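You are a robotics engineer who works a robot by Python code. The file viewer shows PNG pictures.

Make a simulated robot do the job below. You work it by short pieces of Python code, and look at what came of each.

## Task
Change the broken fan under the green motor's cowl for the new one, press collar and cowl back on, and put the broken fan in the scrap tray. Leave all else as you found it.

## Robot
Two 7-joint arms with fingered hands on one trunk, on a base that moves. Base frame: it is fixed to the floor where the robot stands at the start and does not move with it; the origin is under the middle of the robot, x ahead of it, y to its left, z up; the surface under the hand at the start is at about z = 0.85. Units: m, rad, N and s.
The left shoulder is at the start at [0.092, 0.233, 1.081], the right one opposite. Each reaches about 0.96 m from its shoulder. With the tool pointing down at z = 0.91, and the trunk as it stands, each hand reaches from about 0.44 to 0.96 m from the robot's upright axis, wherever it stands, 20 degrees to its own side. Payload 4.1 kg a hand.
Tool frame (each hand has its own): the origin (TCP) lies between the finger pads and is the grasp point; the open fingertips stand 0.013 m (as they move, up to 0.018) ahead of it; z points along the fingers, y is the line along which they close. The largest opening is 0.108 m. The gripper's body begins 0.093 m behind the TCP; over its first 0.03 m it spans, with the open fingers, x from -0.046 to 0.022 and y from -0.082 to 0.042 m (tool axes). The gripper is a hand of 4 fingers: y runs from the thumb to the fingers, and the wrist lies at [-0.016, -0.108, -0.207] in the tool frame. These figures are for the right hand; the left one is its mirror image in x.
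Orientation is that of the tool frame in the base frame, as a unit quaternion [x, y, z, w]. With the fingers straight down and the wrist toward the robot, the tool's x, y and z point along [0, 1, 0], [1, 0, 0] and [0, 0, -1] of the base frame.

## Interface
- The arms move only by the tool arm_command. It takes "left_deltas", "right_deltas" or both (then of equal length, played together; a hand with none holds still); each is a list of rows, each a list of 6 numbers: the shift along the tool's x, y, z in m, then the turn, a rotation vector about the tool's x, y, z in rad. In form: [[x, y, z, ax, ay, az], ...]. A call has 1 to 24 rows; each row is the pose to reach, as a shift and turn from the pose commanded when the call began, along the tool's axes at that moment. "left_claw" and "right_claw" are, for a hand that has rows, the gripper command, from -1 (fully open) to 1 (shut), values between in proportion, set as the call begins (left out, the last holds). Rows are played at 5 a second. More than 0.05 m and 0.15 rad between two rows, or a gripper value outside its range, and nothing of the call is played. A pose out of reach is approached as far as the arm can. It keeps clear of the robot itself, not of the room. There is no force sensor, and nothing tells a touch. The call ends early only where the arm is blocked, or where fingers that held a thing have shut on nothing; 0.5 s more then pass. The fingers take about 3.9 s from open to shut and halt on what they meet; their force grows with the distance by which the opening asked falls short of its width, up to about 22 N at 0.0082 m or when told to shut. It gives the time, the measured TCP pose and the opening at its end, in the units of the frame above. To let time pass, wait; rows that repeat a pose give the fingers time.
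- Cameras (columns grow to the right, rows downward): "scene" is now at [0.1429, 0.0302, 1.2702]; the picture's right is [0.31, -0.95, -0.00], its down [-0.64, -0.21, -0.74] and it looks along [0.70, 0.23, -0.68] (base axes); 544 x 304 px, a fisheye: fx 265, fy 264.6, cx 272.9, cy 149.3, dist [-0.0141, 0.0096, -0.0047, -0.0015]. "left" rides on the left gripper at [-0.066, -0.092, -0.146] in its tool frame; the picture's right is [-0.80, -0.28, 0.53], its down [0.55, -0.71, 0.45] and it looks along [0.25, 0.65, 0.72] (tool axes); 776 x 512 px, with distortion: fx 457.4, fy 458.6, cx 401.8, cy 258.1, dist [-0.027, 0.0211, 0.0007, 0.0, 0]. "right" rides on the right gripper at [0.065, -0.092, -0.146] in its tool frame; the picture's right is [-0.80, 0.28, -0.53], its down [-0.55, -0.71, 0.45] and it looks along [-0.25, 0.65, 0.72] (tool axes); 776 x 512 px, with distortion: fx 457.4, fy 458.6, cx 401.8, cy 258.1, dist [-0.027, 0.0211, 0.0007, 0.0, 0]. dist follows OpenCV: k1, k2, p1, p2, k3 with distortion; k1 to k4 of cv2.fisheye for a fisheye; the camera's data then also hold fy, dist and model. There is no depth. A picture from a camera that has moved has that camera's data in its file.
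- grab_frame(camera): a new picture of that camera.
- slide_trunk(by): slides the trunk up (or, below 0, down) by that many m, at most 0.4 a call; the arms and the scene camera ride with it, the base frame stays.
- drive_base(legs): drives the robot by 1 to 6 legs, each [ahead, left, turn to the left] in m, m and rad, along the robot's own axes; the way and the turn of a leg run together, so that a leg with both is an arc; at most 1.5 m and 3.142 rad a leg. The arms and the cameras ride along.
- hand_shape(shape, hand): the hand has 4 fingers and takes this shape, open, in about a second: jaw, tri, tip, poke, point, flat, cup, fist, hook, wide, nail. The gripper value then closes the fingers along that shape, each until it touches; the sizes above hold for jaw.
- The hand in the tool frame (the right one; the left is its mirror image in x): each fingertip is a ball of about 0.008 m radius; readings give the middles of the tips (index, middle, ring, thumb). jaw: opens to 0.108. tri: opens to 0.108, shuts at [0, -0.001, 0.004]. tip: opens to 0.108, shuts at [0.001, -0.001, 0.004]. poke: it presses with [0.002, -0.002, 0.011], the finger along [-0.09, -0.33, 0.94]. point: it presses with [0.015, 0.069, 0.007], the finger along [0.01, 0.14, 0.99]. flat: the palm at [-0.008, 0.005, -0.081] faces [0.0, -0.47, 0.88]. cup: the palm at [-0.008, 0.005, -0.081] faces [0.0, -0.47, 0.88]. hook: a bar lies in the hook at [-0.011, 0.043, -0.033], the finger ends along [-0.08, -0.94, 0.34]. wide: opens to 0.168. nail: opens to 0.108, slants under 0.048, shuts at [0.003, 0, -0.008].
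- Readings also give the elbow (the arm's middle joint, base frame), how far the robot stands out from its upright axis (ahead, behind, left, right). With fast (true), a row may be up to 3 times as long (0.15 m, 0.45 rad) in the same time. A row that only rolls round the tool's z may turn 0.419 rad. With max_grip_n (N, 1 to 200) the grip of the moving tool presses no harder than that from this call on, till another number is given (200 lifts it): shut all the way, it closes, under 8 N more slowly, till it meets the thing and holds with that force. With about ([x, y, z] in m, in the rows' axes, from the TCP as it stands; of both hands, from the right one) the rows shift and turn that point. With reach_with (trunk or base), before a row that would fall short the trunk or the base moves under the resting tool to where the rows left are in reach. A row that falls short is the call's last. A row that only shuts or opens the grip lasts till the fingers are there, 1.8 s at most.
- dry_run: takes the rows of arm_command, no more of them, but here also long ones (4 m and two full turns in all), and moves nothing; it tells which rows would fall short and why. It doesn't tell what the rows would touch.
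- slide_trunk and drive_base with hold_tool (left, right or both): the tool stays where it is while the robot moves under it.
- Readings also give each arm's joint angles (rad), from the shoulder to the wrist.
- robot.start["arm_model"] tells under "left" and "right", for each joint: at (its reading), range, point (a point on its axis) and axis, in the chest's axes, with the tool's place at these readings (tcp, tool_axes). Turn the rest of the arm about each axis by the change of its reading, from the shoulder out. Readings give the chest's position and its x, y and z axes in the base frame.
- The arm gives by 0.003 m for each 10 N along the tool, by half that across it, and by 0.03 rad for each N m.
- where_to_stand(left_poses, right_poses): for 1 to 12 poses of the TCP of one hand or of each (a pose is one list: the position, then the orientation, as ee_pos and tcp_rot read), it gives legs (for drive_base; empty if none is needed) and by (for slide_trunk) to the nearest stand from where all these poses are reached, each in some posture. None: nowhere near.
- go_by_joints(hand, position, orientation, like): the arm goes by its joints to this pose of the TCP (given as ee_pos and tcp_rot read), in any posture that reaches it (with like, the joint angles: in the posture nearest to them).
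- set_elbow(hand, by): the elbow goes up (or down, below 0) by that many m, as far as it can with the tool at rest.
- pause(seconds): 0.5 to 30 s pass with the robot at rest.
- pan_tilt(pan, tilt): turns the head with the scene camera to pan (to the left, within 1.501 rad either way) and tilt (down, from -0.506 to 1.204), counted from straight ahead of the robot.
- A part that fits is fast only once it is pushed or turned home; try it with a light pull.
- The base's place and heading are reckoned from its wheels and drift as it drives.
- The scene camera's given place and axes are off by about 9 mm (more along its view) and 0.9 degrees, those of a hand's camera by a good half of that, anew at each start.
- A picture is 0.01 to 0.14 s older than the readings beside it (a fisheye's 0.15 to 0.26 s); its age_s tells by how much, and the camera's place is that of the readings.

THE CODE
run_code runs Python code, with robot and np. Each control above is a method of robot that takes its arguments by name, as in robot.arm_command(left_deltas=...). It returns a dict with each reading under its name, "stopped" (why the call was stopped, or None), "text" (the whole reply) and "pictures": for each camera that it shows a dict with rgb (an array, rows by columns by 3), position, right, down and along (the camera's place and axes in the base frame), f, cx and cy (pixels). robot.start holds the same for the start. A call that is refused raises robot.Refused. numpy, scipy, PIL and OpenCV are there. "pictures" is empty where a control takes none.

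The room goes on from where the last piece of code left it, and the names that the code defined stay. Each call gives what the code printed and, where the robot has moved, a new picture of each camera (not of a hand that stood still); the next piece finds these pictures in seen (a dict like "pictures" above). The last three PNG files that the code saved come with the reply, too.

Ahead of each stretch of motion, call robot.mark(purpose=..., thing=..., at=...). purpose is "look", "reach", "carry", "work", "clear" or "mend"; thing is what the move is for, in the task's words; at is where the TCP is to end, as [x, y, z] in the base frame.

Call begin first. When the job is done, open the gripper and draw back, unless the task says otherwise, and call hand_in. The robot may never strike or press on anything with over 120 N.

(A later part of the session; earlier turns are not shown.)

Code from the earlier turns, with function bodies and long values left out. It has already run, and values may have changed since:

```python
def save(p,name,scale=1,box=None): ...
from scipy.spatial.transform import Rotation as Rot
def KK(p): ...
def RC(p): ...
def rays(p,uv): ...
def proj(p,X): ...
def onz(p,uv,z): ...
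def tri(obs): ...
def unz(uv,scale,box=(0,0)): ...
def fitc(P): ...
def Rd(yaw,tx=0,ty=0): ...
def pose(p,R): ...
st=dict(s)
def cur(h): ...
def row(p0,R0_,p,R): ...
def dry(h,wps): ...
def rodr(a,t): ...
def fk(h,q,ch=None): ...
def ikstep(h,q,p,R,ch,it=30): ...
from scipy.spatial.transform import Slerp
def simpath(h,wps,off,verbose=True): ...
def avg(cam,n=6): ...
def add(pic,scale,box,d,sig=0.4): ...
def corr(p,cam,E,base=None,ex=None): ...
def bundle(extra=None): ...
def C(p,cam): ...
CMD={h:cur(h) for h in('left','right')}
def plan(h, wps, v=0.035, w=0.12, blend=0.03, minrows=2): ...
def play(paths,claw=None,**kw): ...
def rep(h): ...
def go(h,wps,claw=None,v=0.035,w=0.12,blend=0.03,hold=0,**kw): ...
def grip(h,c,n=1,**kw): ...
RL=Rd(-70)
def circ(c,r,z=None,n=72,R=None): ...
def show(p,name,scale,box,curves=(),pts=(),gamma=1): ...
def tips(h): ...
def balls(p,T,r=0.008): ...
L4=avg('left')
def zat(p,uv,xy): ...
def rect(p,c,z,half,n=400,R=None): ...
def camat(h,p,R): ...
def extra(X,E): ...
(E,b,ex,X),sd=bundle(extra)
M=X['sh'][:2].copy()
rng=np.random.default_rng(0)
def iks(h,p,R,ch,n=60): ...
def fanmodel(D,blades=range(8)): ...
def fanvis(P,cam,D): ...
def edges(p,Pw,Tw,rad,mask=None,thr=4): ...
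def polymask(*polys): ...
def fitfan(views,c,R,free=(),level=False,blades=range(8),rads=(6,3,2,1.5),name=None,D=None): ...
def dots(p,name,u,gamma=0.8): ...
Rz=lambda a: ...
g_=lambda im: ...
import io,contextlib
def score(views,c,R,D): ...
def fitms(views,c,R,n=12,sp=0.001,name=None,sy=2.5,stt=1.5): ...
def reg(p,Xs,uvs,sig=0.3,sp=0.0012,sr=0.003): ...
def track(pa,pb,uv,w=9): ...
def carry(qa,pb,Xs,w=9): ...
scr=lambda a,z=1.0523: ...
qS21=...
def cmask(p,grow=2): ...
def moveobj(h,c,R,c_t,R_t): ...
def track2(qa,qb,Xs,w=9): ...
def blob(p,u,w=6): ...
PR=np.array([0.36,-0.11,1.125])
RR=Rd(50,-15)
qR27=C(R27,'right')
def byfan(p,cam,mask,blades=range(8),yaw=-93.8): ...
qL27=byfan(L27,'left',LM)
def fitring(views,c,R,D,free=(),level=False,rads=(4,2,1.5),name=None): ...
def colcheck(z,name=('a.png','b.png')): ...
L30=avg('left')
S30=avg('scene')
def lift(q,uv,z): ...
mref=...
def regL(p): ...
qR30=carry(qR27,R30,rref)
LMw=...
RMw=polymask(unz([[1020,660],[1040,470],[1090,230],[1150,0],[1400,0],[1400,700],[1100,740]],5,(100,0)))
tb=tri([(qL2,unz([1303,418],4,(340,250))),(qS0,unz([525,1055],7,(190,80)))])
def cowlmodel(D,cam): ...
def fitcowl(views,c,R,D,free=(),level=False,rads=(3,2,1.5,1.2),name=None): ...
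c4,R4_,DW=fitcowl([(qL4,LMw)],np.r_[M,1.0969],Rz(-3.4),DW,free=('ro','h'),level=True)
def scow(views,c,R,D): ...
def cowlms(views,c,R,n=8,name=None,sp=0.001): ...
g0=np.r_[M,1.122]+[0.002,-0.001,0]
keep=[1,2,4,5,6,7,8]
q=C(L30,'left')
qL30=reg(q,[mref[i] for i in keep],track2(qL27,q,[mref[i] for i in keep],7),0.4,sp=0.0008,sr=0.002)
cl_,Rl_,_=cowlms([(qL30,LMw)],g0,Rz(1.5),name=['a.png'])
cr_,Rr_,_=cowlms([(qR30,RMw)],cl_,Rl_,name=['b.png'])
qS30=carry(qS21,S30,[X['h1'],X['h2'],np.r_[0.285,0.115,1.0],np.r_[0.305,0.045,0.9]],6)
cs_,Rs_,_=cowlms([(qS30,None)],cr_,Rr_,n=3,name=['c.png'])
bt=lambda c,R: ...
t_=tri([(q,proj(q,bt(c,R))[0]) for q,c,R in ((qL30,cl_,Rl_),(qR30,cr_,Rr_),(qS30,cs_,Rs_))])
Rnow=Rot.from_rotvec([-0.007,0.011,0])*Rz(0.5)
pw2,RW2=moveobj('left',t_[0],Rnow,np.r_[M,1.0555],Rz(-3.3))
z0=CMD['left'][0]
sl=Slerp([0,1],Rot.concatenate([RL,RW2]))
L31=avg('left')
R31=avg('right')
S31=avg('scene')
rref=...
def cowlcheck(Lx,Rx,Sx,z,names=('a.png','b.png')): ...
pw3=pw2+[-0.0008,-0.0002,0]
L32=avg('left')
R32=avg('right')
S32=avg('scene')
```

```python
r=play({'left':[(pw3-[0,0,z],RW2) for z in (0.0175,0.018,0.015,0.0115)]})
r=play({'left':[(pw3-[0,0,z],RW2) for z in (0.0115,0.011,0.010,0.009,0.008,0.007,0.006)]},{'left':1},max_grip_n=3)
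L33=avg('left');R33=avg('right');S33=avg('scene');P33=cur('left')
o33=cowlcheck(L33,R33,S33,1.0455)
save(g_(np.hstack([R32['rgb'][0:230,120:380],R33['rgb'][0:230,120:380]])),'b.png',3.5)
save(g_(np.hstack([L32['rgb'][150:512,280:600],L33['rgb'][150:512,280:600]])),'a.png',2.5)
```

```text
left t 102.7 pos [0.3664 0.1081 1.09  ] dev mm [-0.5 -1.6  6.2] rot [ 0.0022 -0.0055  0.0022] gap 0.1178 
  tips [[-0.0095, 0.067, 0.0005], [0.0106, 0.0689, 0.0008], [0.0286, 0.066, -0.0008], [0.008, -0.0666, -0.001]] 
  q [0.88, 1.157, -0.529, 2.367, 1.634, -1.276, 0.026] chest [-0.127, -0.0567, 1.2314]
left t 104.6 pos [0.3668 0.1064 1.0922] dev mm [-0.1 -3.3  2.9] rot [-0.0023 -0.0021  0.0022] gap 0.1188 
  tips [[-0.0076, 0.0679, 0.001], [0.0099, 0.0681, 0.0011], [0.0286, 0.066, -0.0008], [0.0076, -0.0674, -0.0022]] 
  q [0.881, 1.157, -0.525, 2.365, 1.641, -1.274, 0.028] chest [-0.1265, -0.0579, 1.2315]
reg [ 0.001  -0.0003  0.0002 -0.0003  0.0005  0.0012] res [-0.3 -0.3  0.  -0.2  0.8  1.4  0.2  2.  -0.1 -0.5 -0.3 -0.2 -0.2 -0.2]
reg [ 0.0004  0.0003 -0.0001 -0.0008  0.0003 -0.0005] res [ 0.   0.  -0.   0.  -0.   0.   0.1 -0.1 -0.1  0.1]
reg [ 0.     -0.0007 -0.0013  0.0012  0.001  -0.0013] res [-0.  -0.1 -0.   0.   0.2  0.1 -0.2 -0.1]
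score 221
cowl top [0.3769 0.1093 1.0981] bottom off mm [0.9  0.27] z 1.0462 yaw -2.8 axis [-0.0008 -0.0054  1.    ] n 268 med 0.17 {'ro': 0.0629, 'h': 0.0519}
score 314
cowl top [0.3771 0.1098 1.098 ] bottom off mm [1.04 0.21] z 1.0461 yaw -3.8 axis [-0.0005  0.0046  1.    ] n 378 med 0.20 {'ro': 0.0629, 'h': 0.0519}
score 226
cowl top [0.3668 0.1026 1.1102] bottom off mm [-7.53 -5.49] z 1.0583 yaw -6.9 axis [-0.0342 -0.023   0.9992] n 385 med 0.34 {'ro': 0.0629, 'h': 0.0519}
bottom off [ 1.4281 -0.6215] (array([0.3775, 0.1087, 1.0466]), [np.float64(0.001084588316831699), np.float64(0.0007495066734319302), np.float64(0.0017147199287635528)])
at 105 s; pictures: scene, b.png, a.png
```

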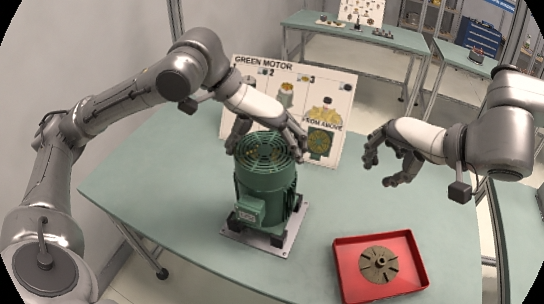

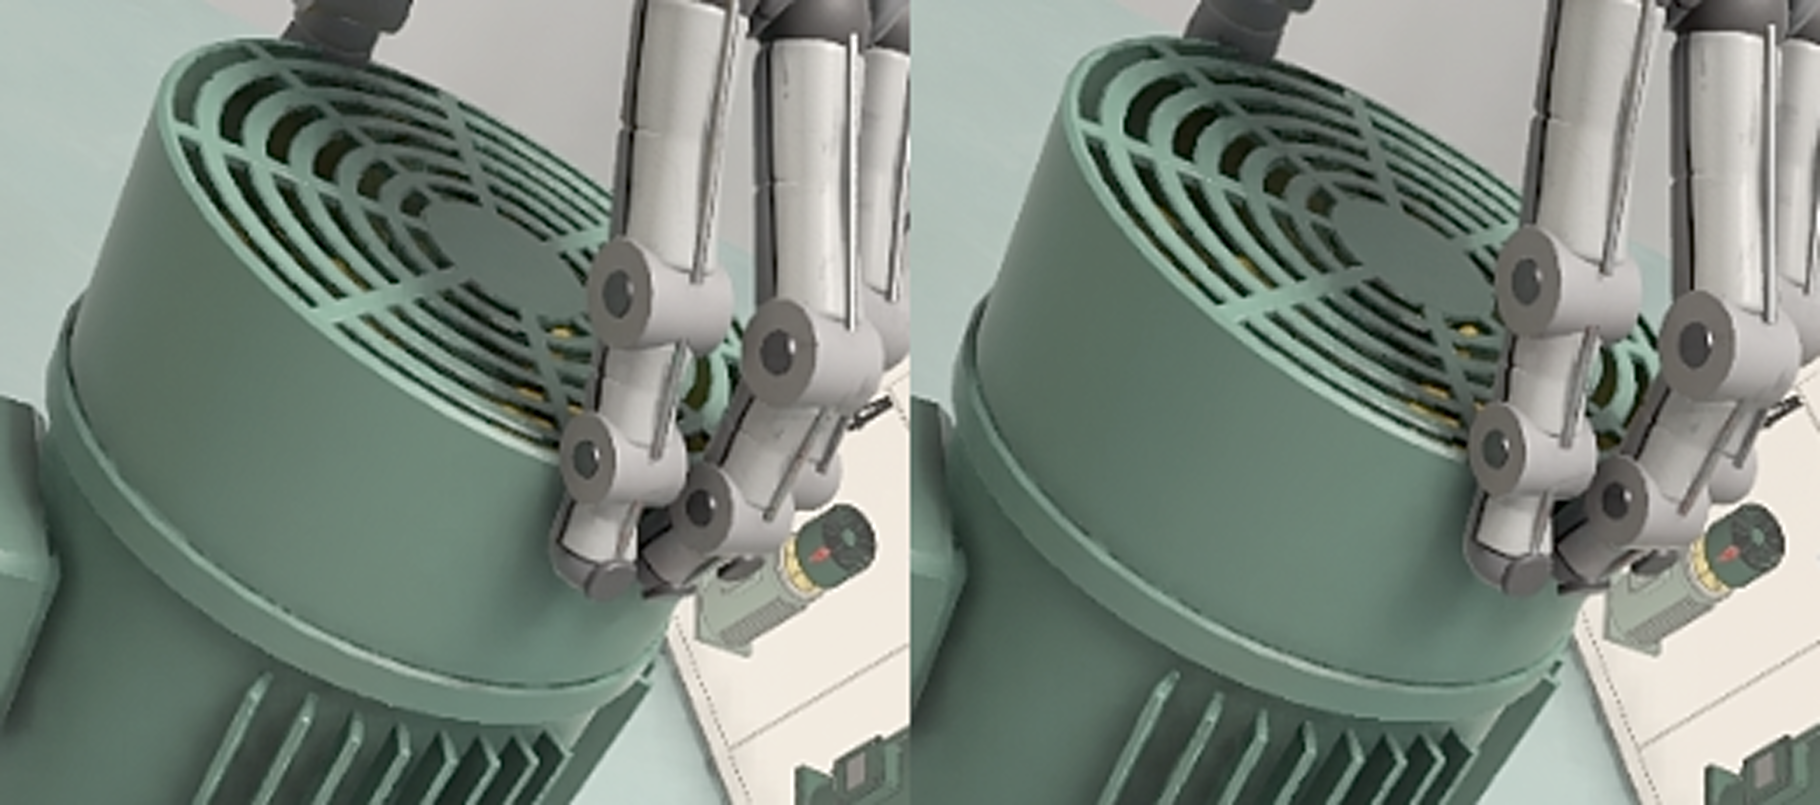

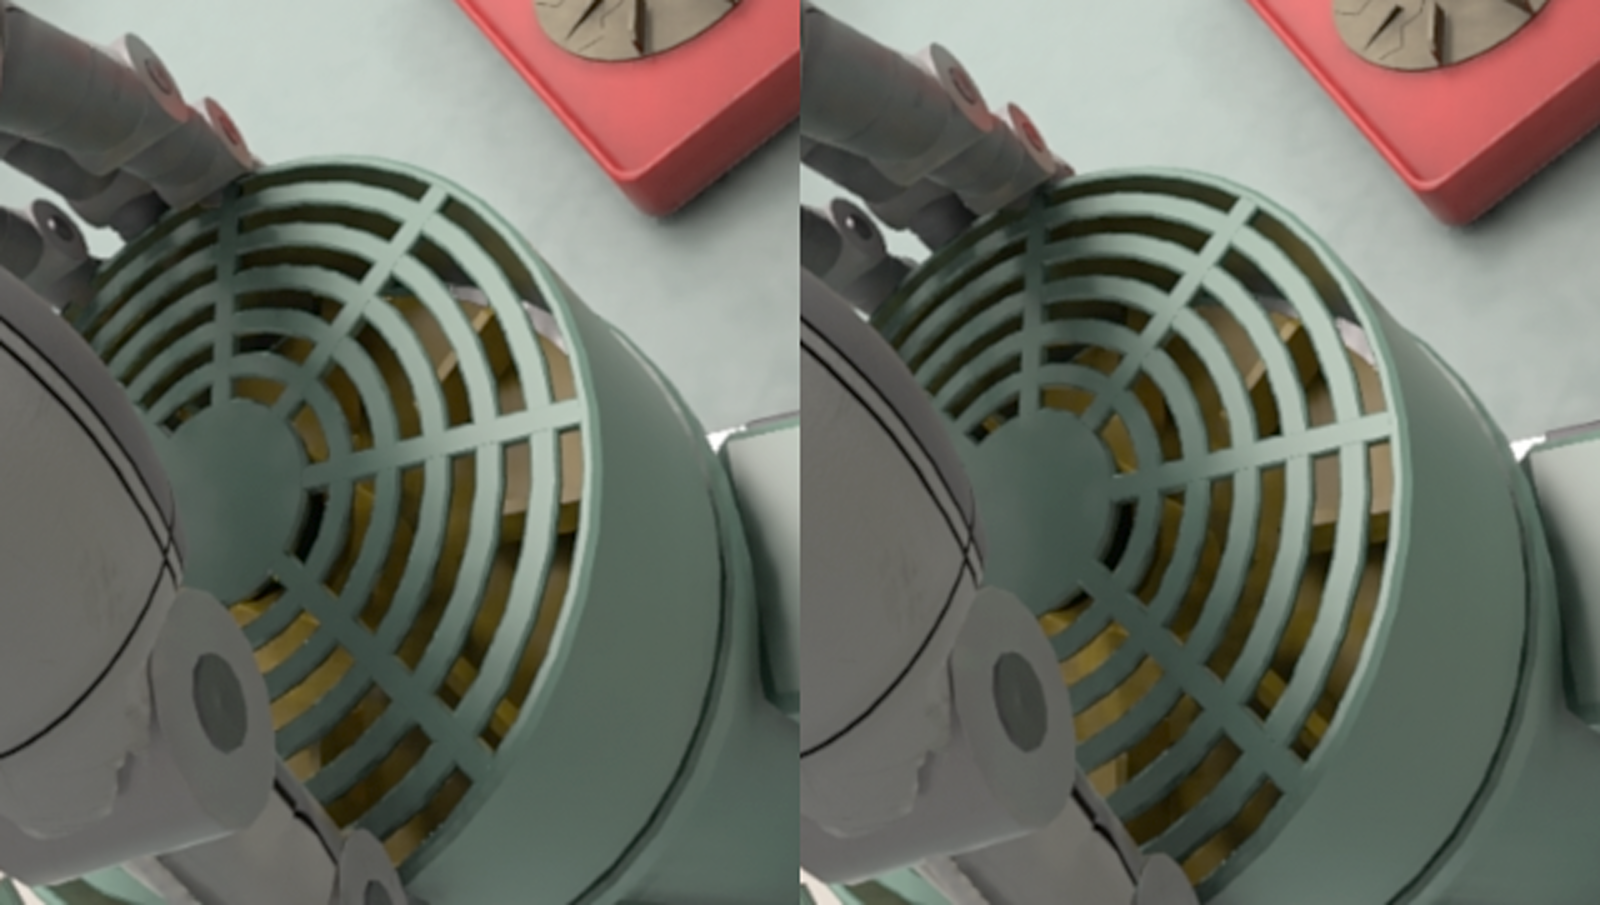

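```python
PE=np.array([0.42,0.36,1.18])
robot.mark(purpose='clear',thing="green motor's cowl",at=PE.tolist())
r=grip('left',1-2*0.15/0.168,max_grip_n=200)
assert st['left_finger_gap']>0.135
pl=plan('left',[(pw3+[0,0,0.07],RW2),(PE,RL)],v=0.035,blend=0.03)
pr=plan('right',[(PR+[0.0,-0.06,0.02],RR)],v=0.008)
r=play({'left':pl,'right':pr},{'left':-1,'right':-1})
R34=avg('right');S34=avg('scene');L34=avg('left',3)
save(S34,'a.png',3)
qr=C(R34,'right');u=proj(qr,[np.r_[M,1.07]])[0].astype(int);print(u)
save(g_(R34['rgb'][0:260,60:400]),'b.png',4)
```

```text
left t 106.8 pos [0.3658 0.1068 1.0926] dev mm [-1.1 -2.9  3.3] rot [-0.0001 -0.0038  0.0022] gap 0.1508 
  tips [[-0.0091, 0.0814, -0.0109], [0.0101, 0.0817, -0.0095], [0.0282, 0.0828, -0.0139], [0.0097, -0.0827, -0.0105]] 
  q [0.883, 1.161, -0.524, 2.367, 1.642, -1.276, 0.028] chest [-0.127, -0.0598, 1.2317]
left t 109.8 pos [0.4187 0.359  1.1853] dev mm [-1.3 -1.   5.3] rot [ 0.0027 -0.0036 -0.0033] gap 0.1656 
  tips [[-0.0091, 0.0909, -0.0202], [0.0103, 0.0914, -0.0192], [0.0277, 0.0923, -0.0223], [0.0097, -0.0899, -0.0156]] 
  q [0.784, 1.452, -0.218, 1.785, 2.077, -1.555, -0.595] chest [-0.1271, -0.0581, 1.2326]
right t 109.8 pos [ 0.3611 -0.1721  1.1462] dev mm [ 1.1 -2.1  1.2] rot [-0.0034  0.0005  0.0002] gap 0.1043 
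  tips [[0.0099, 0.0619, 0.0043], [-0.01, 0.0617, 0.0048], [-0.0273, -0.0088, -0.0597], [-0.0071, -0.0607, 0.0015]] 
  q [1.991, 1.44, -1.866, 2.227, -1.571, 0.398, -2.724] chest [-0.1271, -0.0581, 1.2326]
[217  75]
at 110 s; pictures: scene, right, left, a.png, b.png
```

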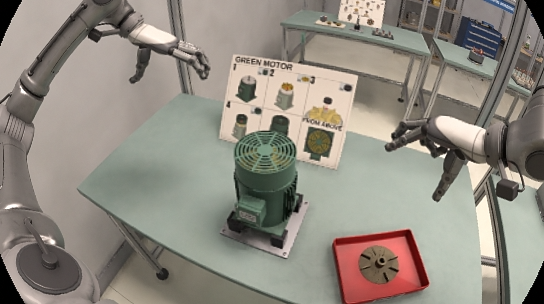

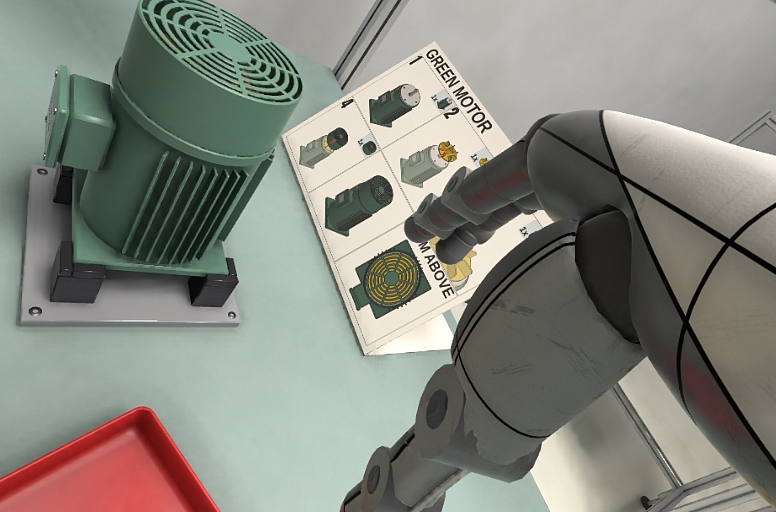

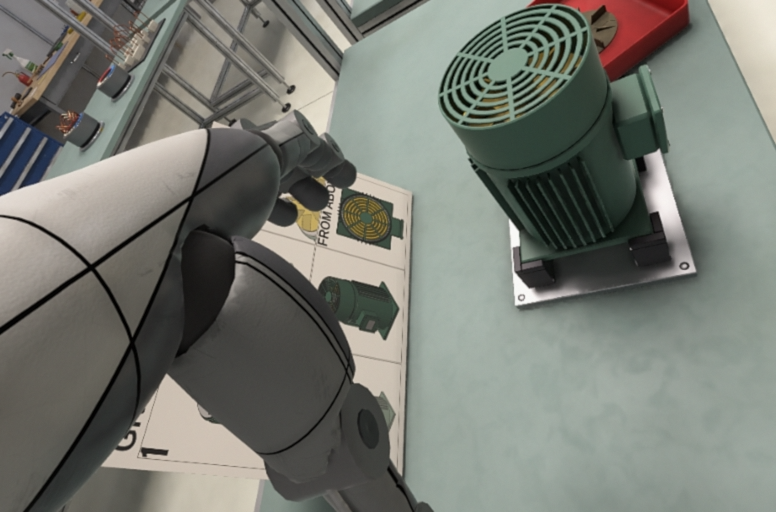

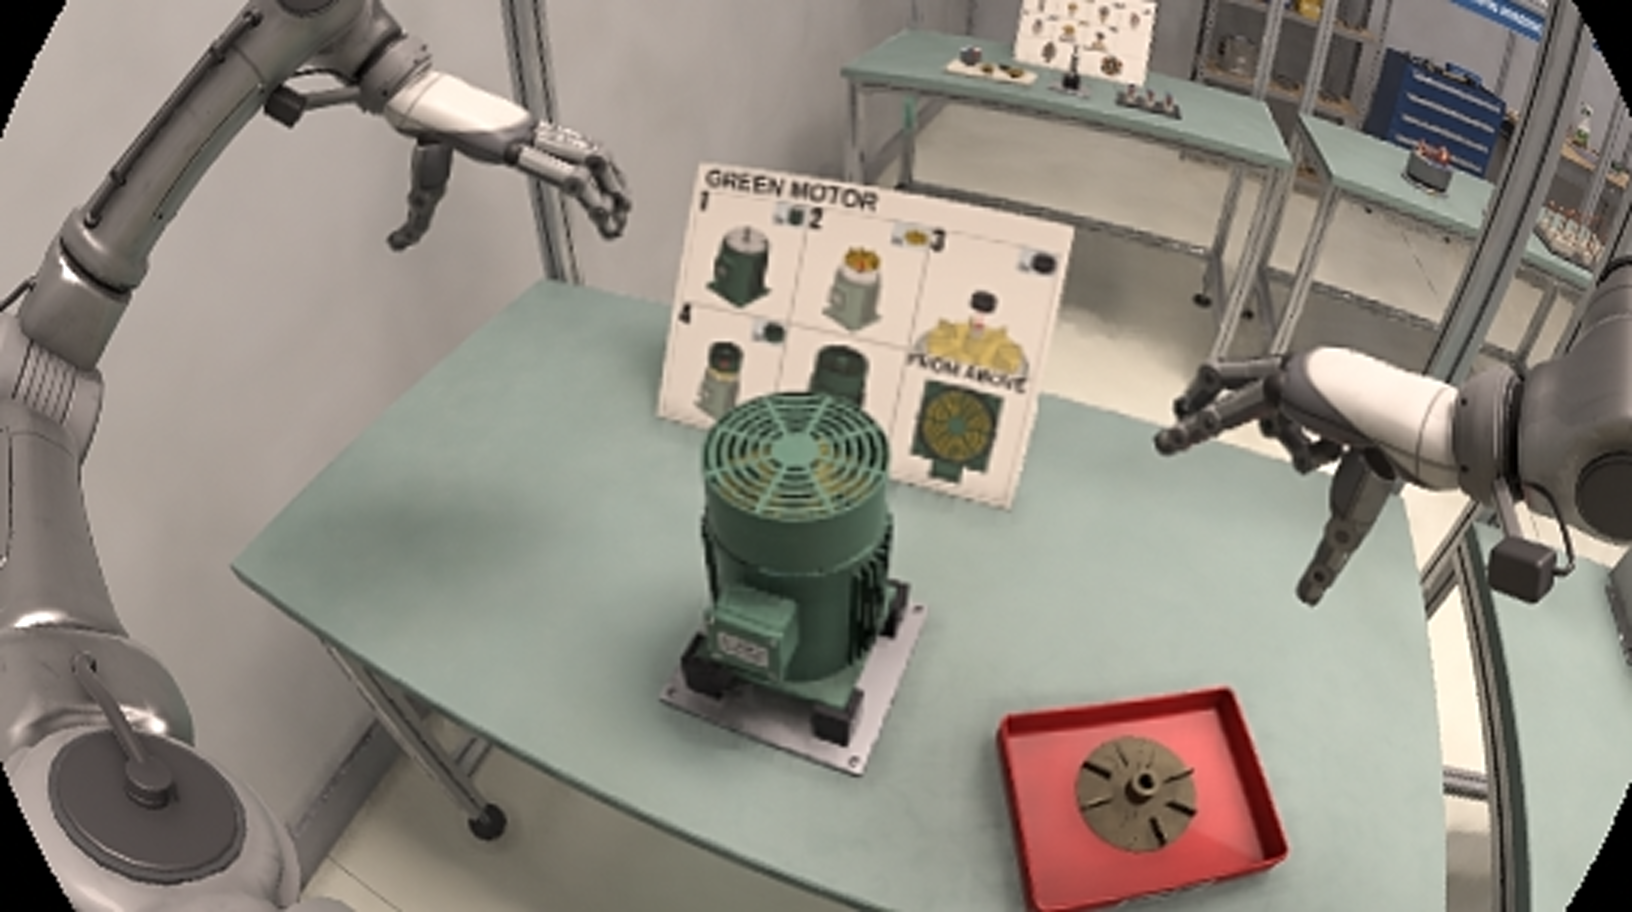

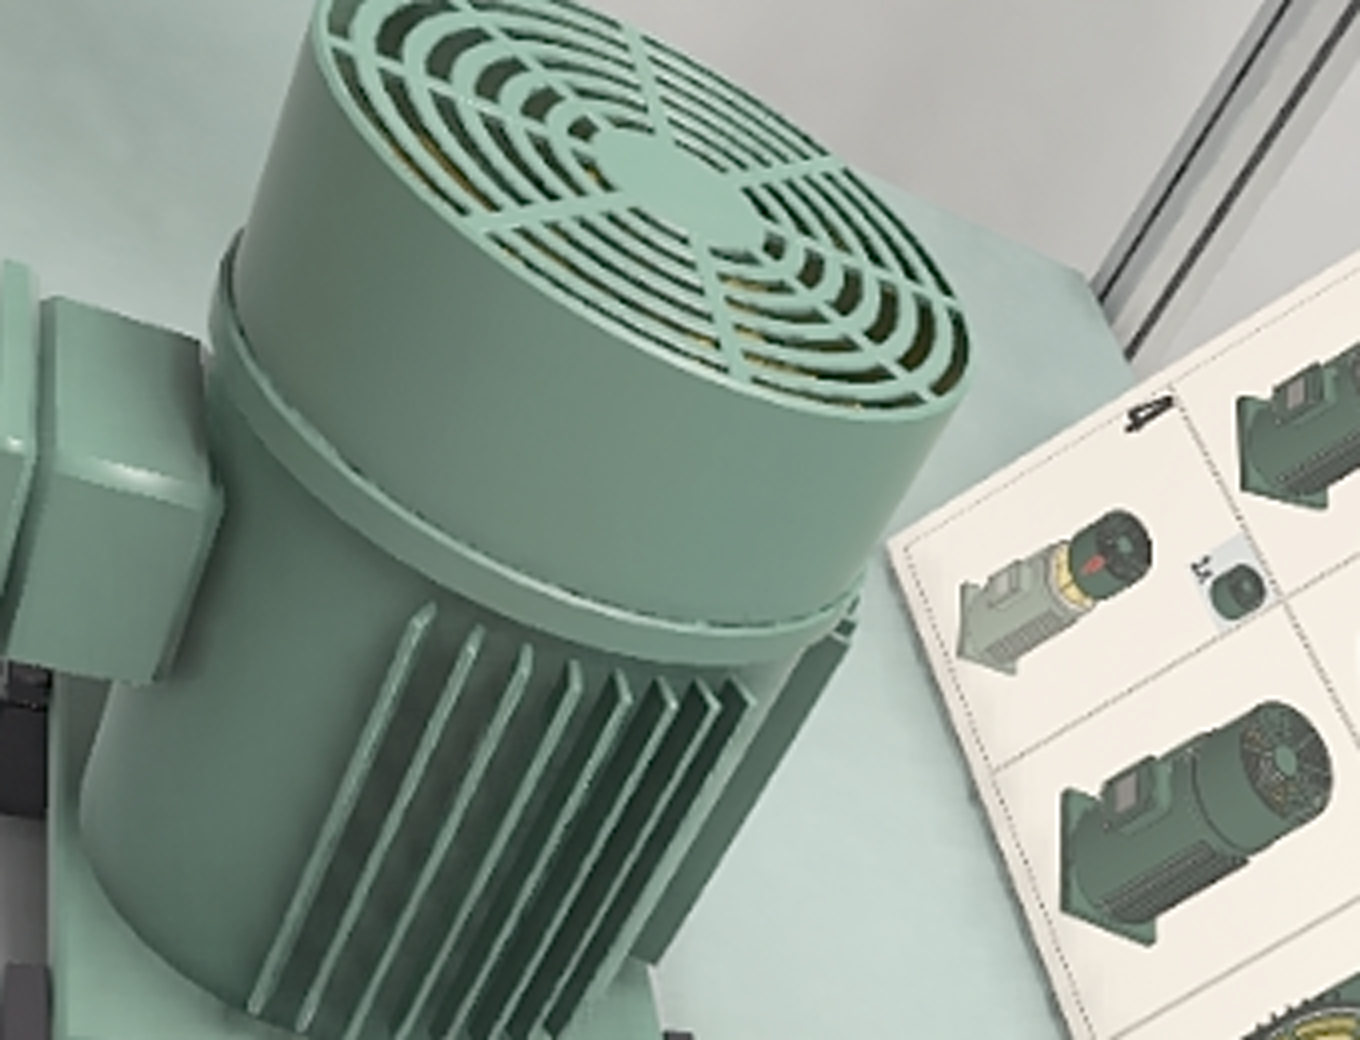

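Request:
hand_in()

```text
Handed in.
```

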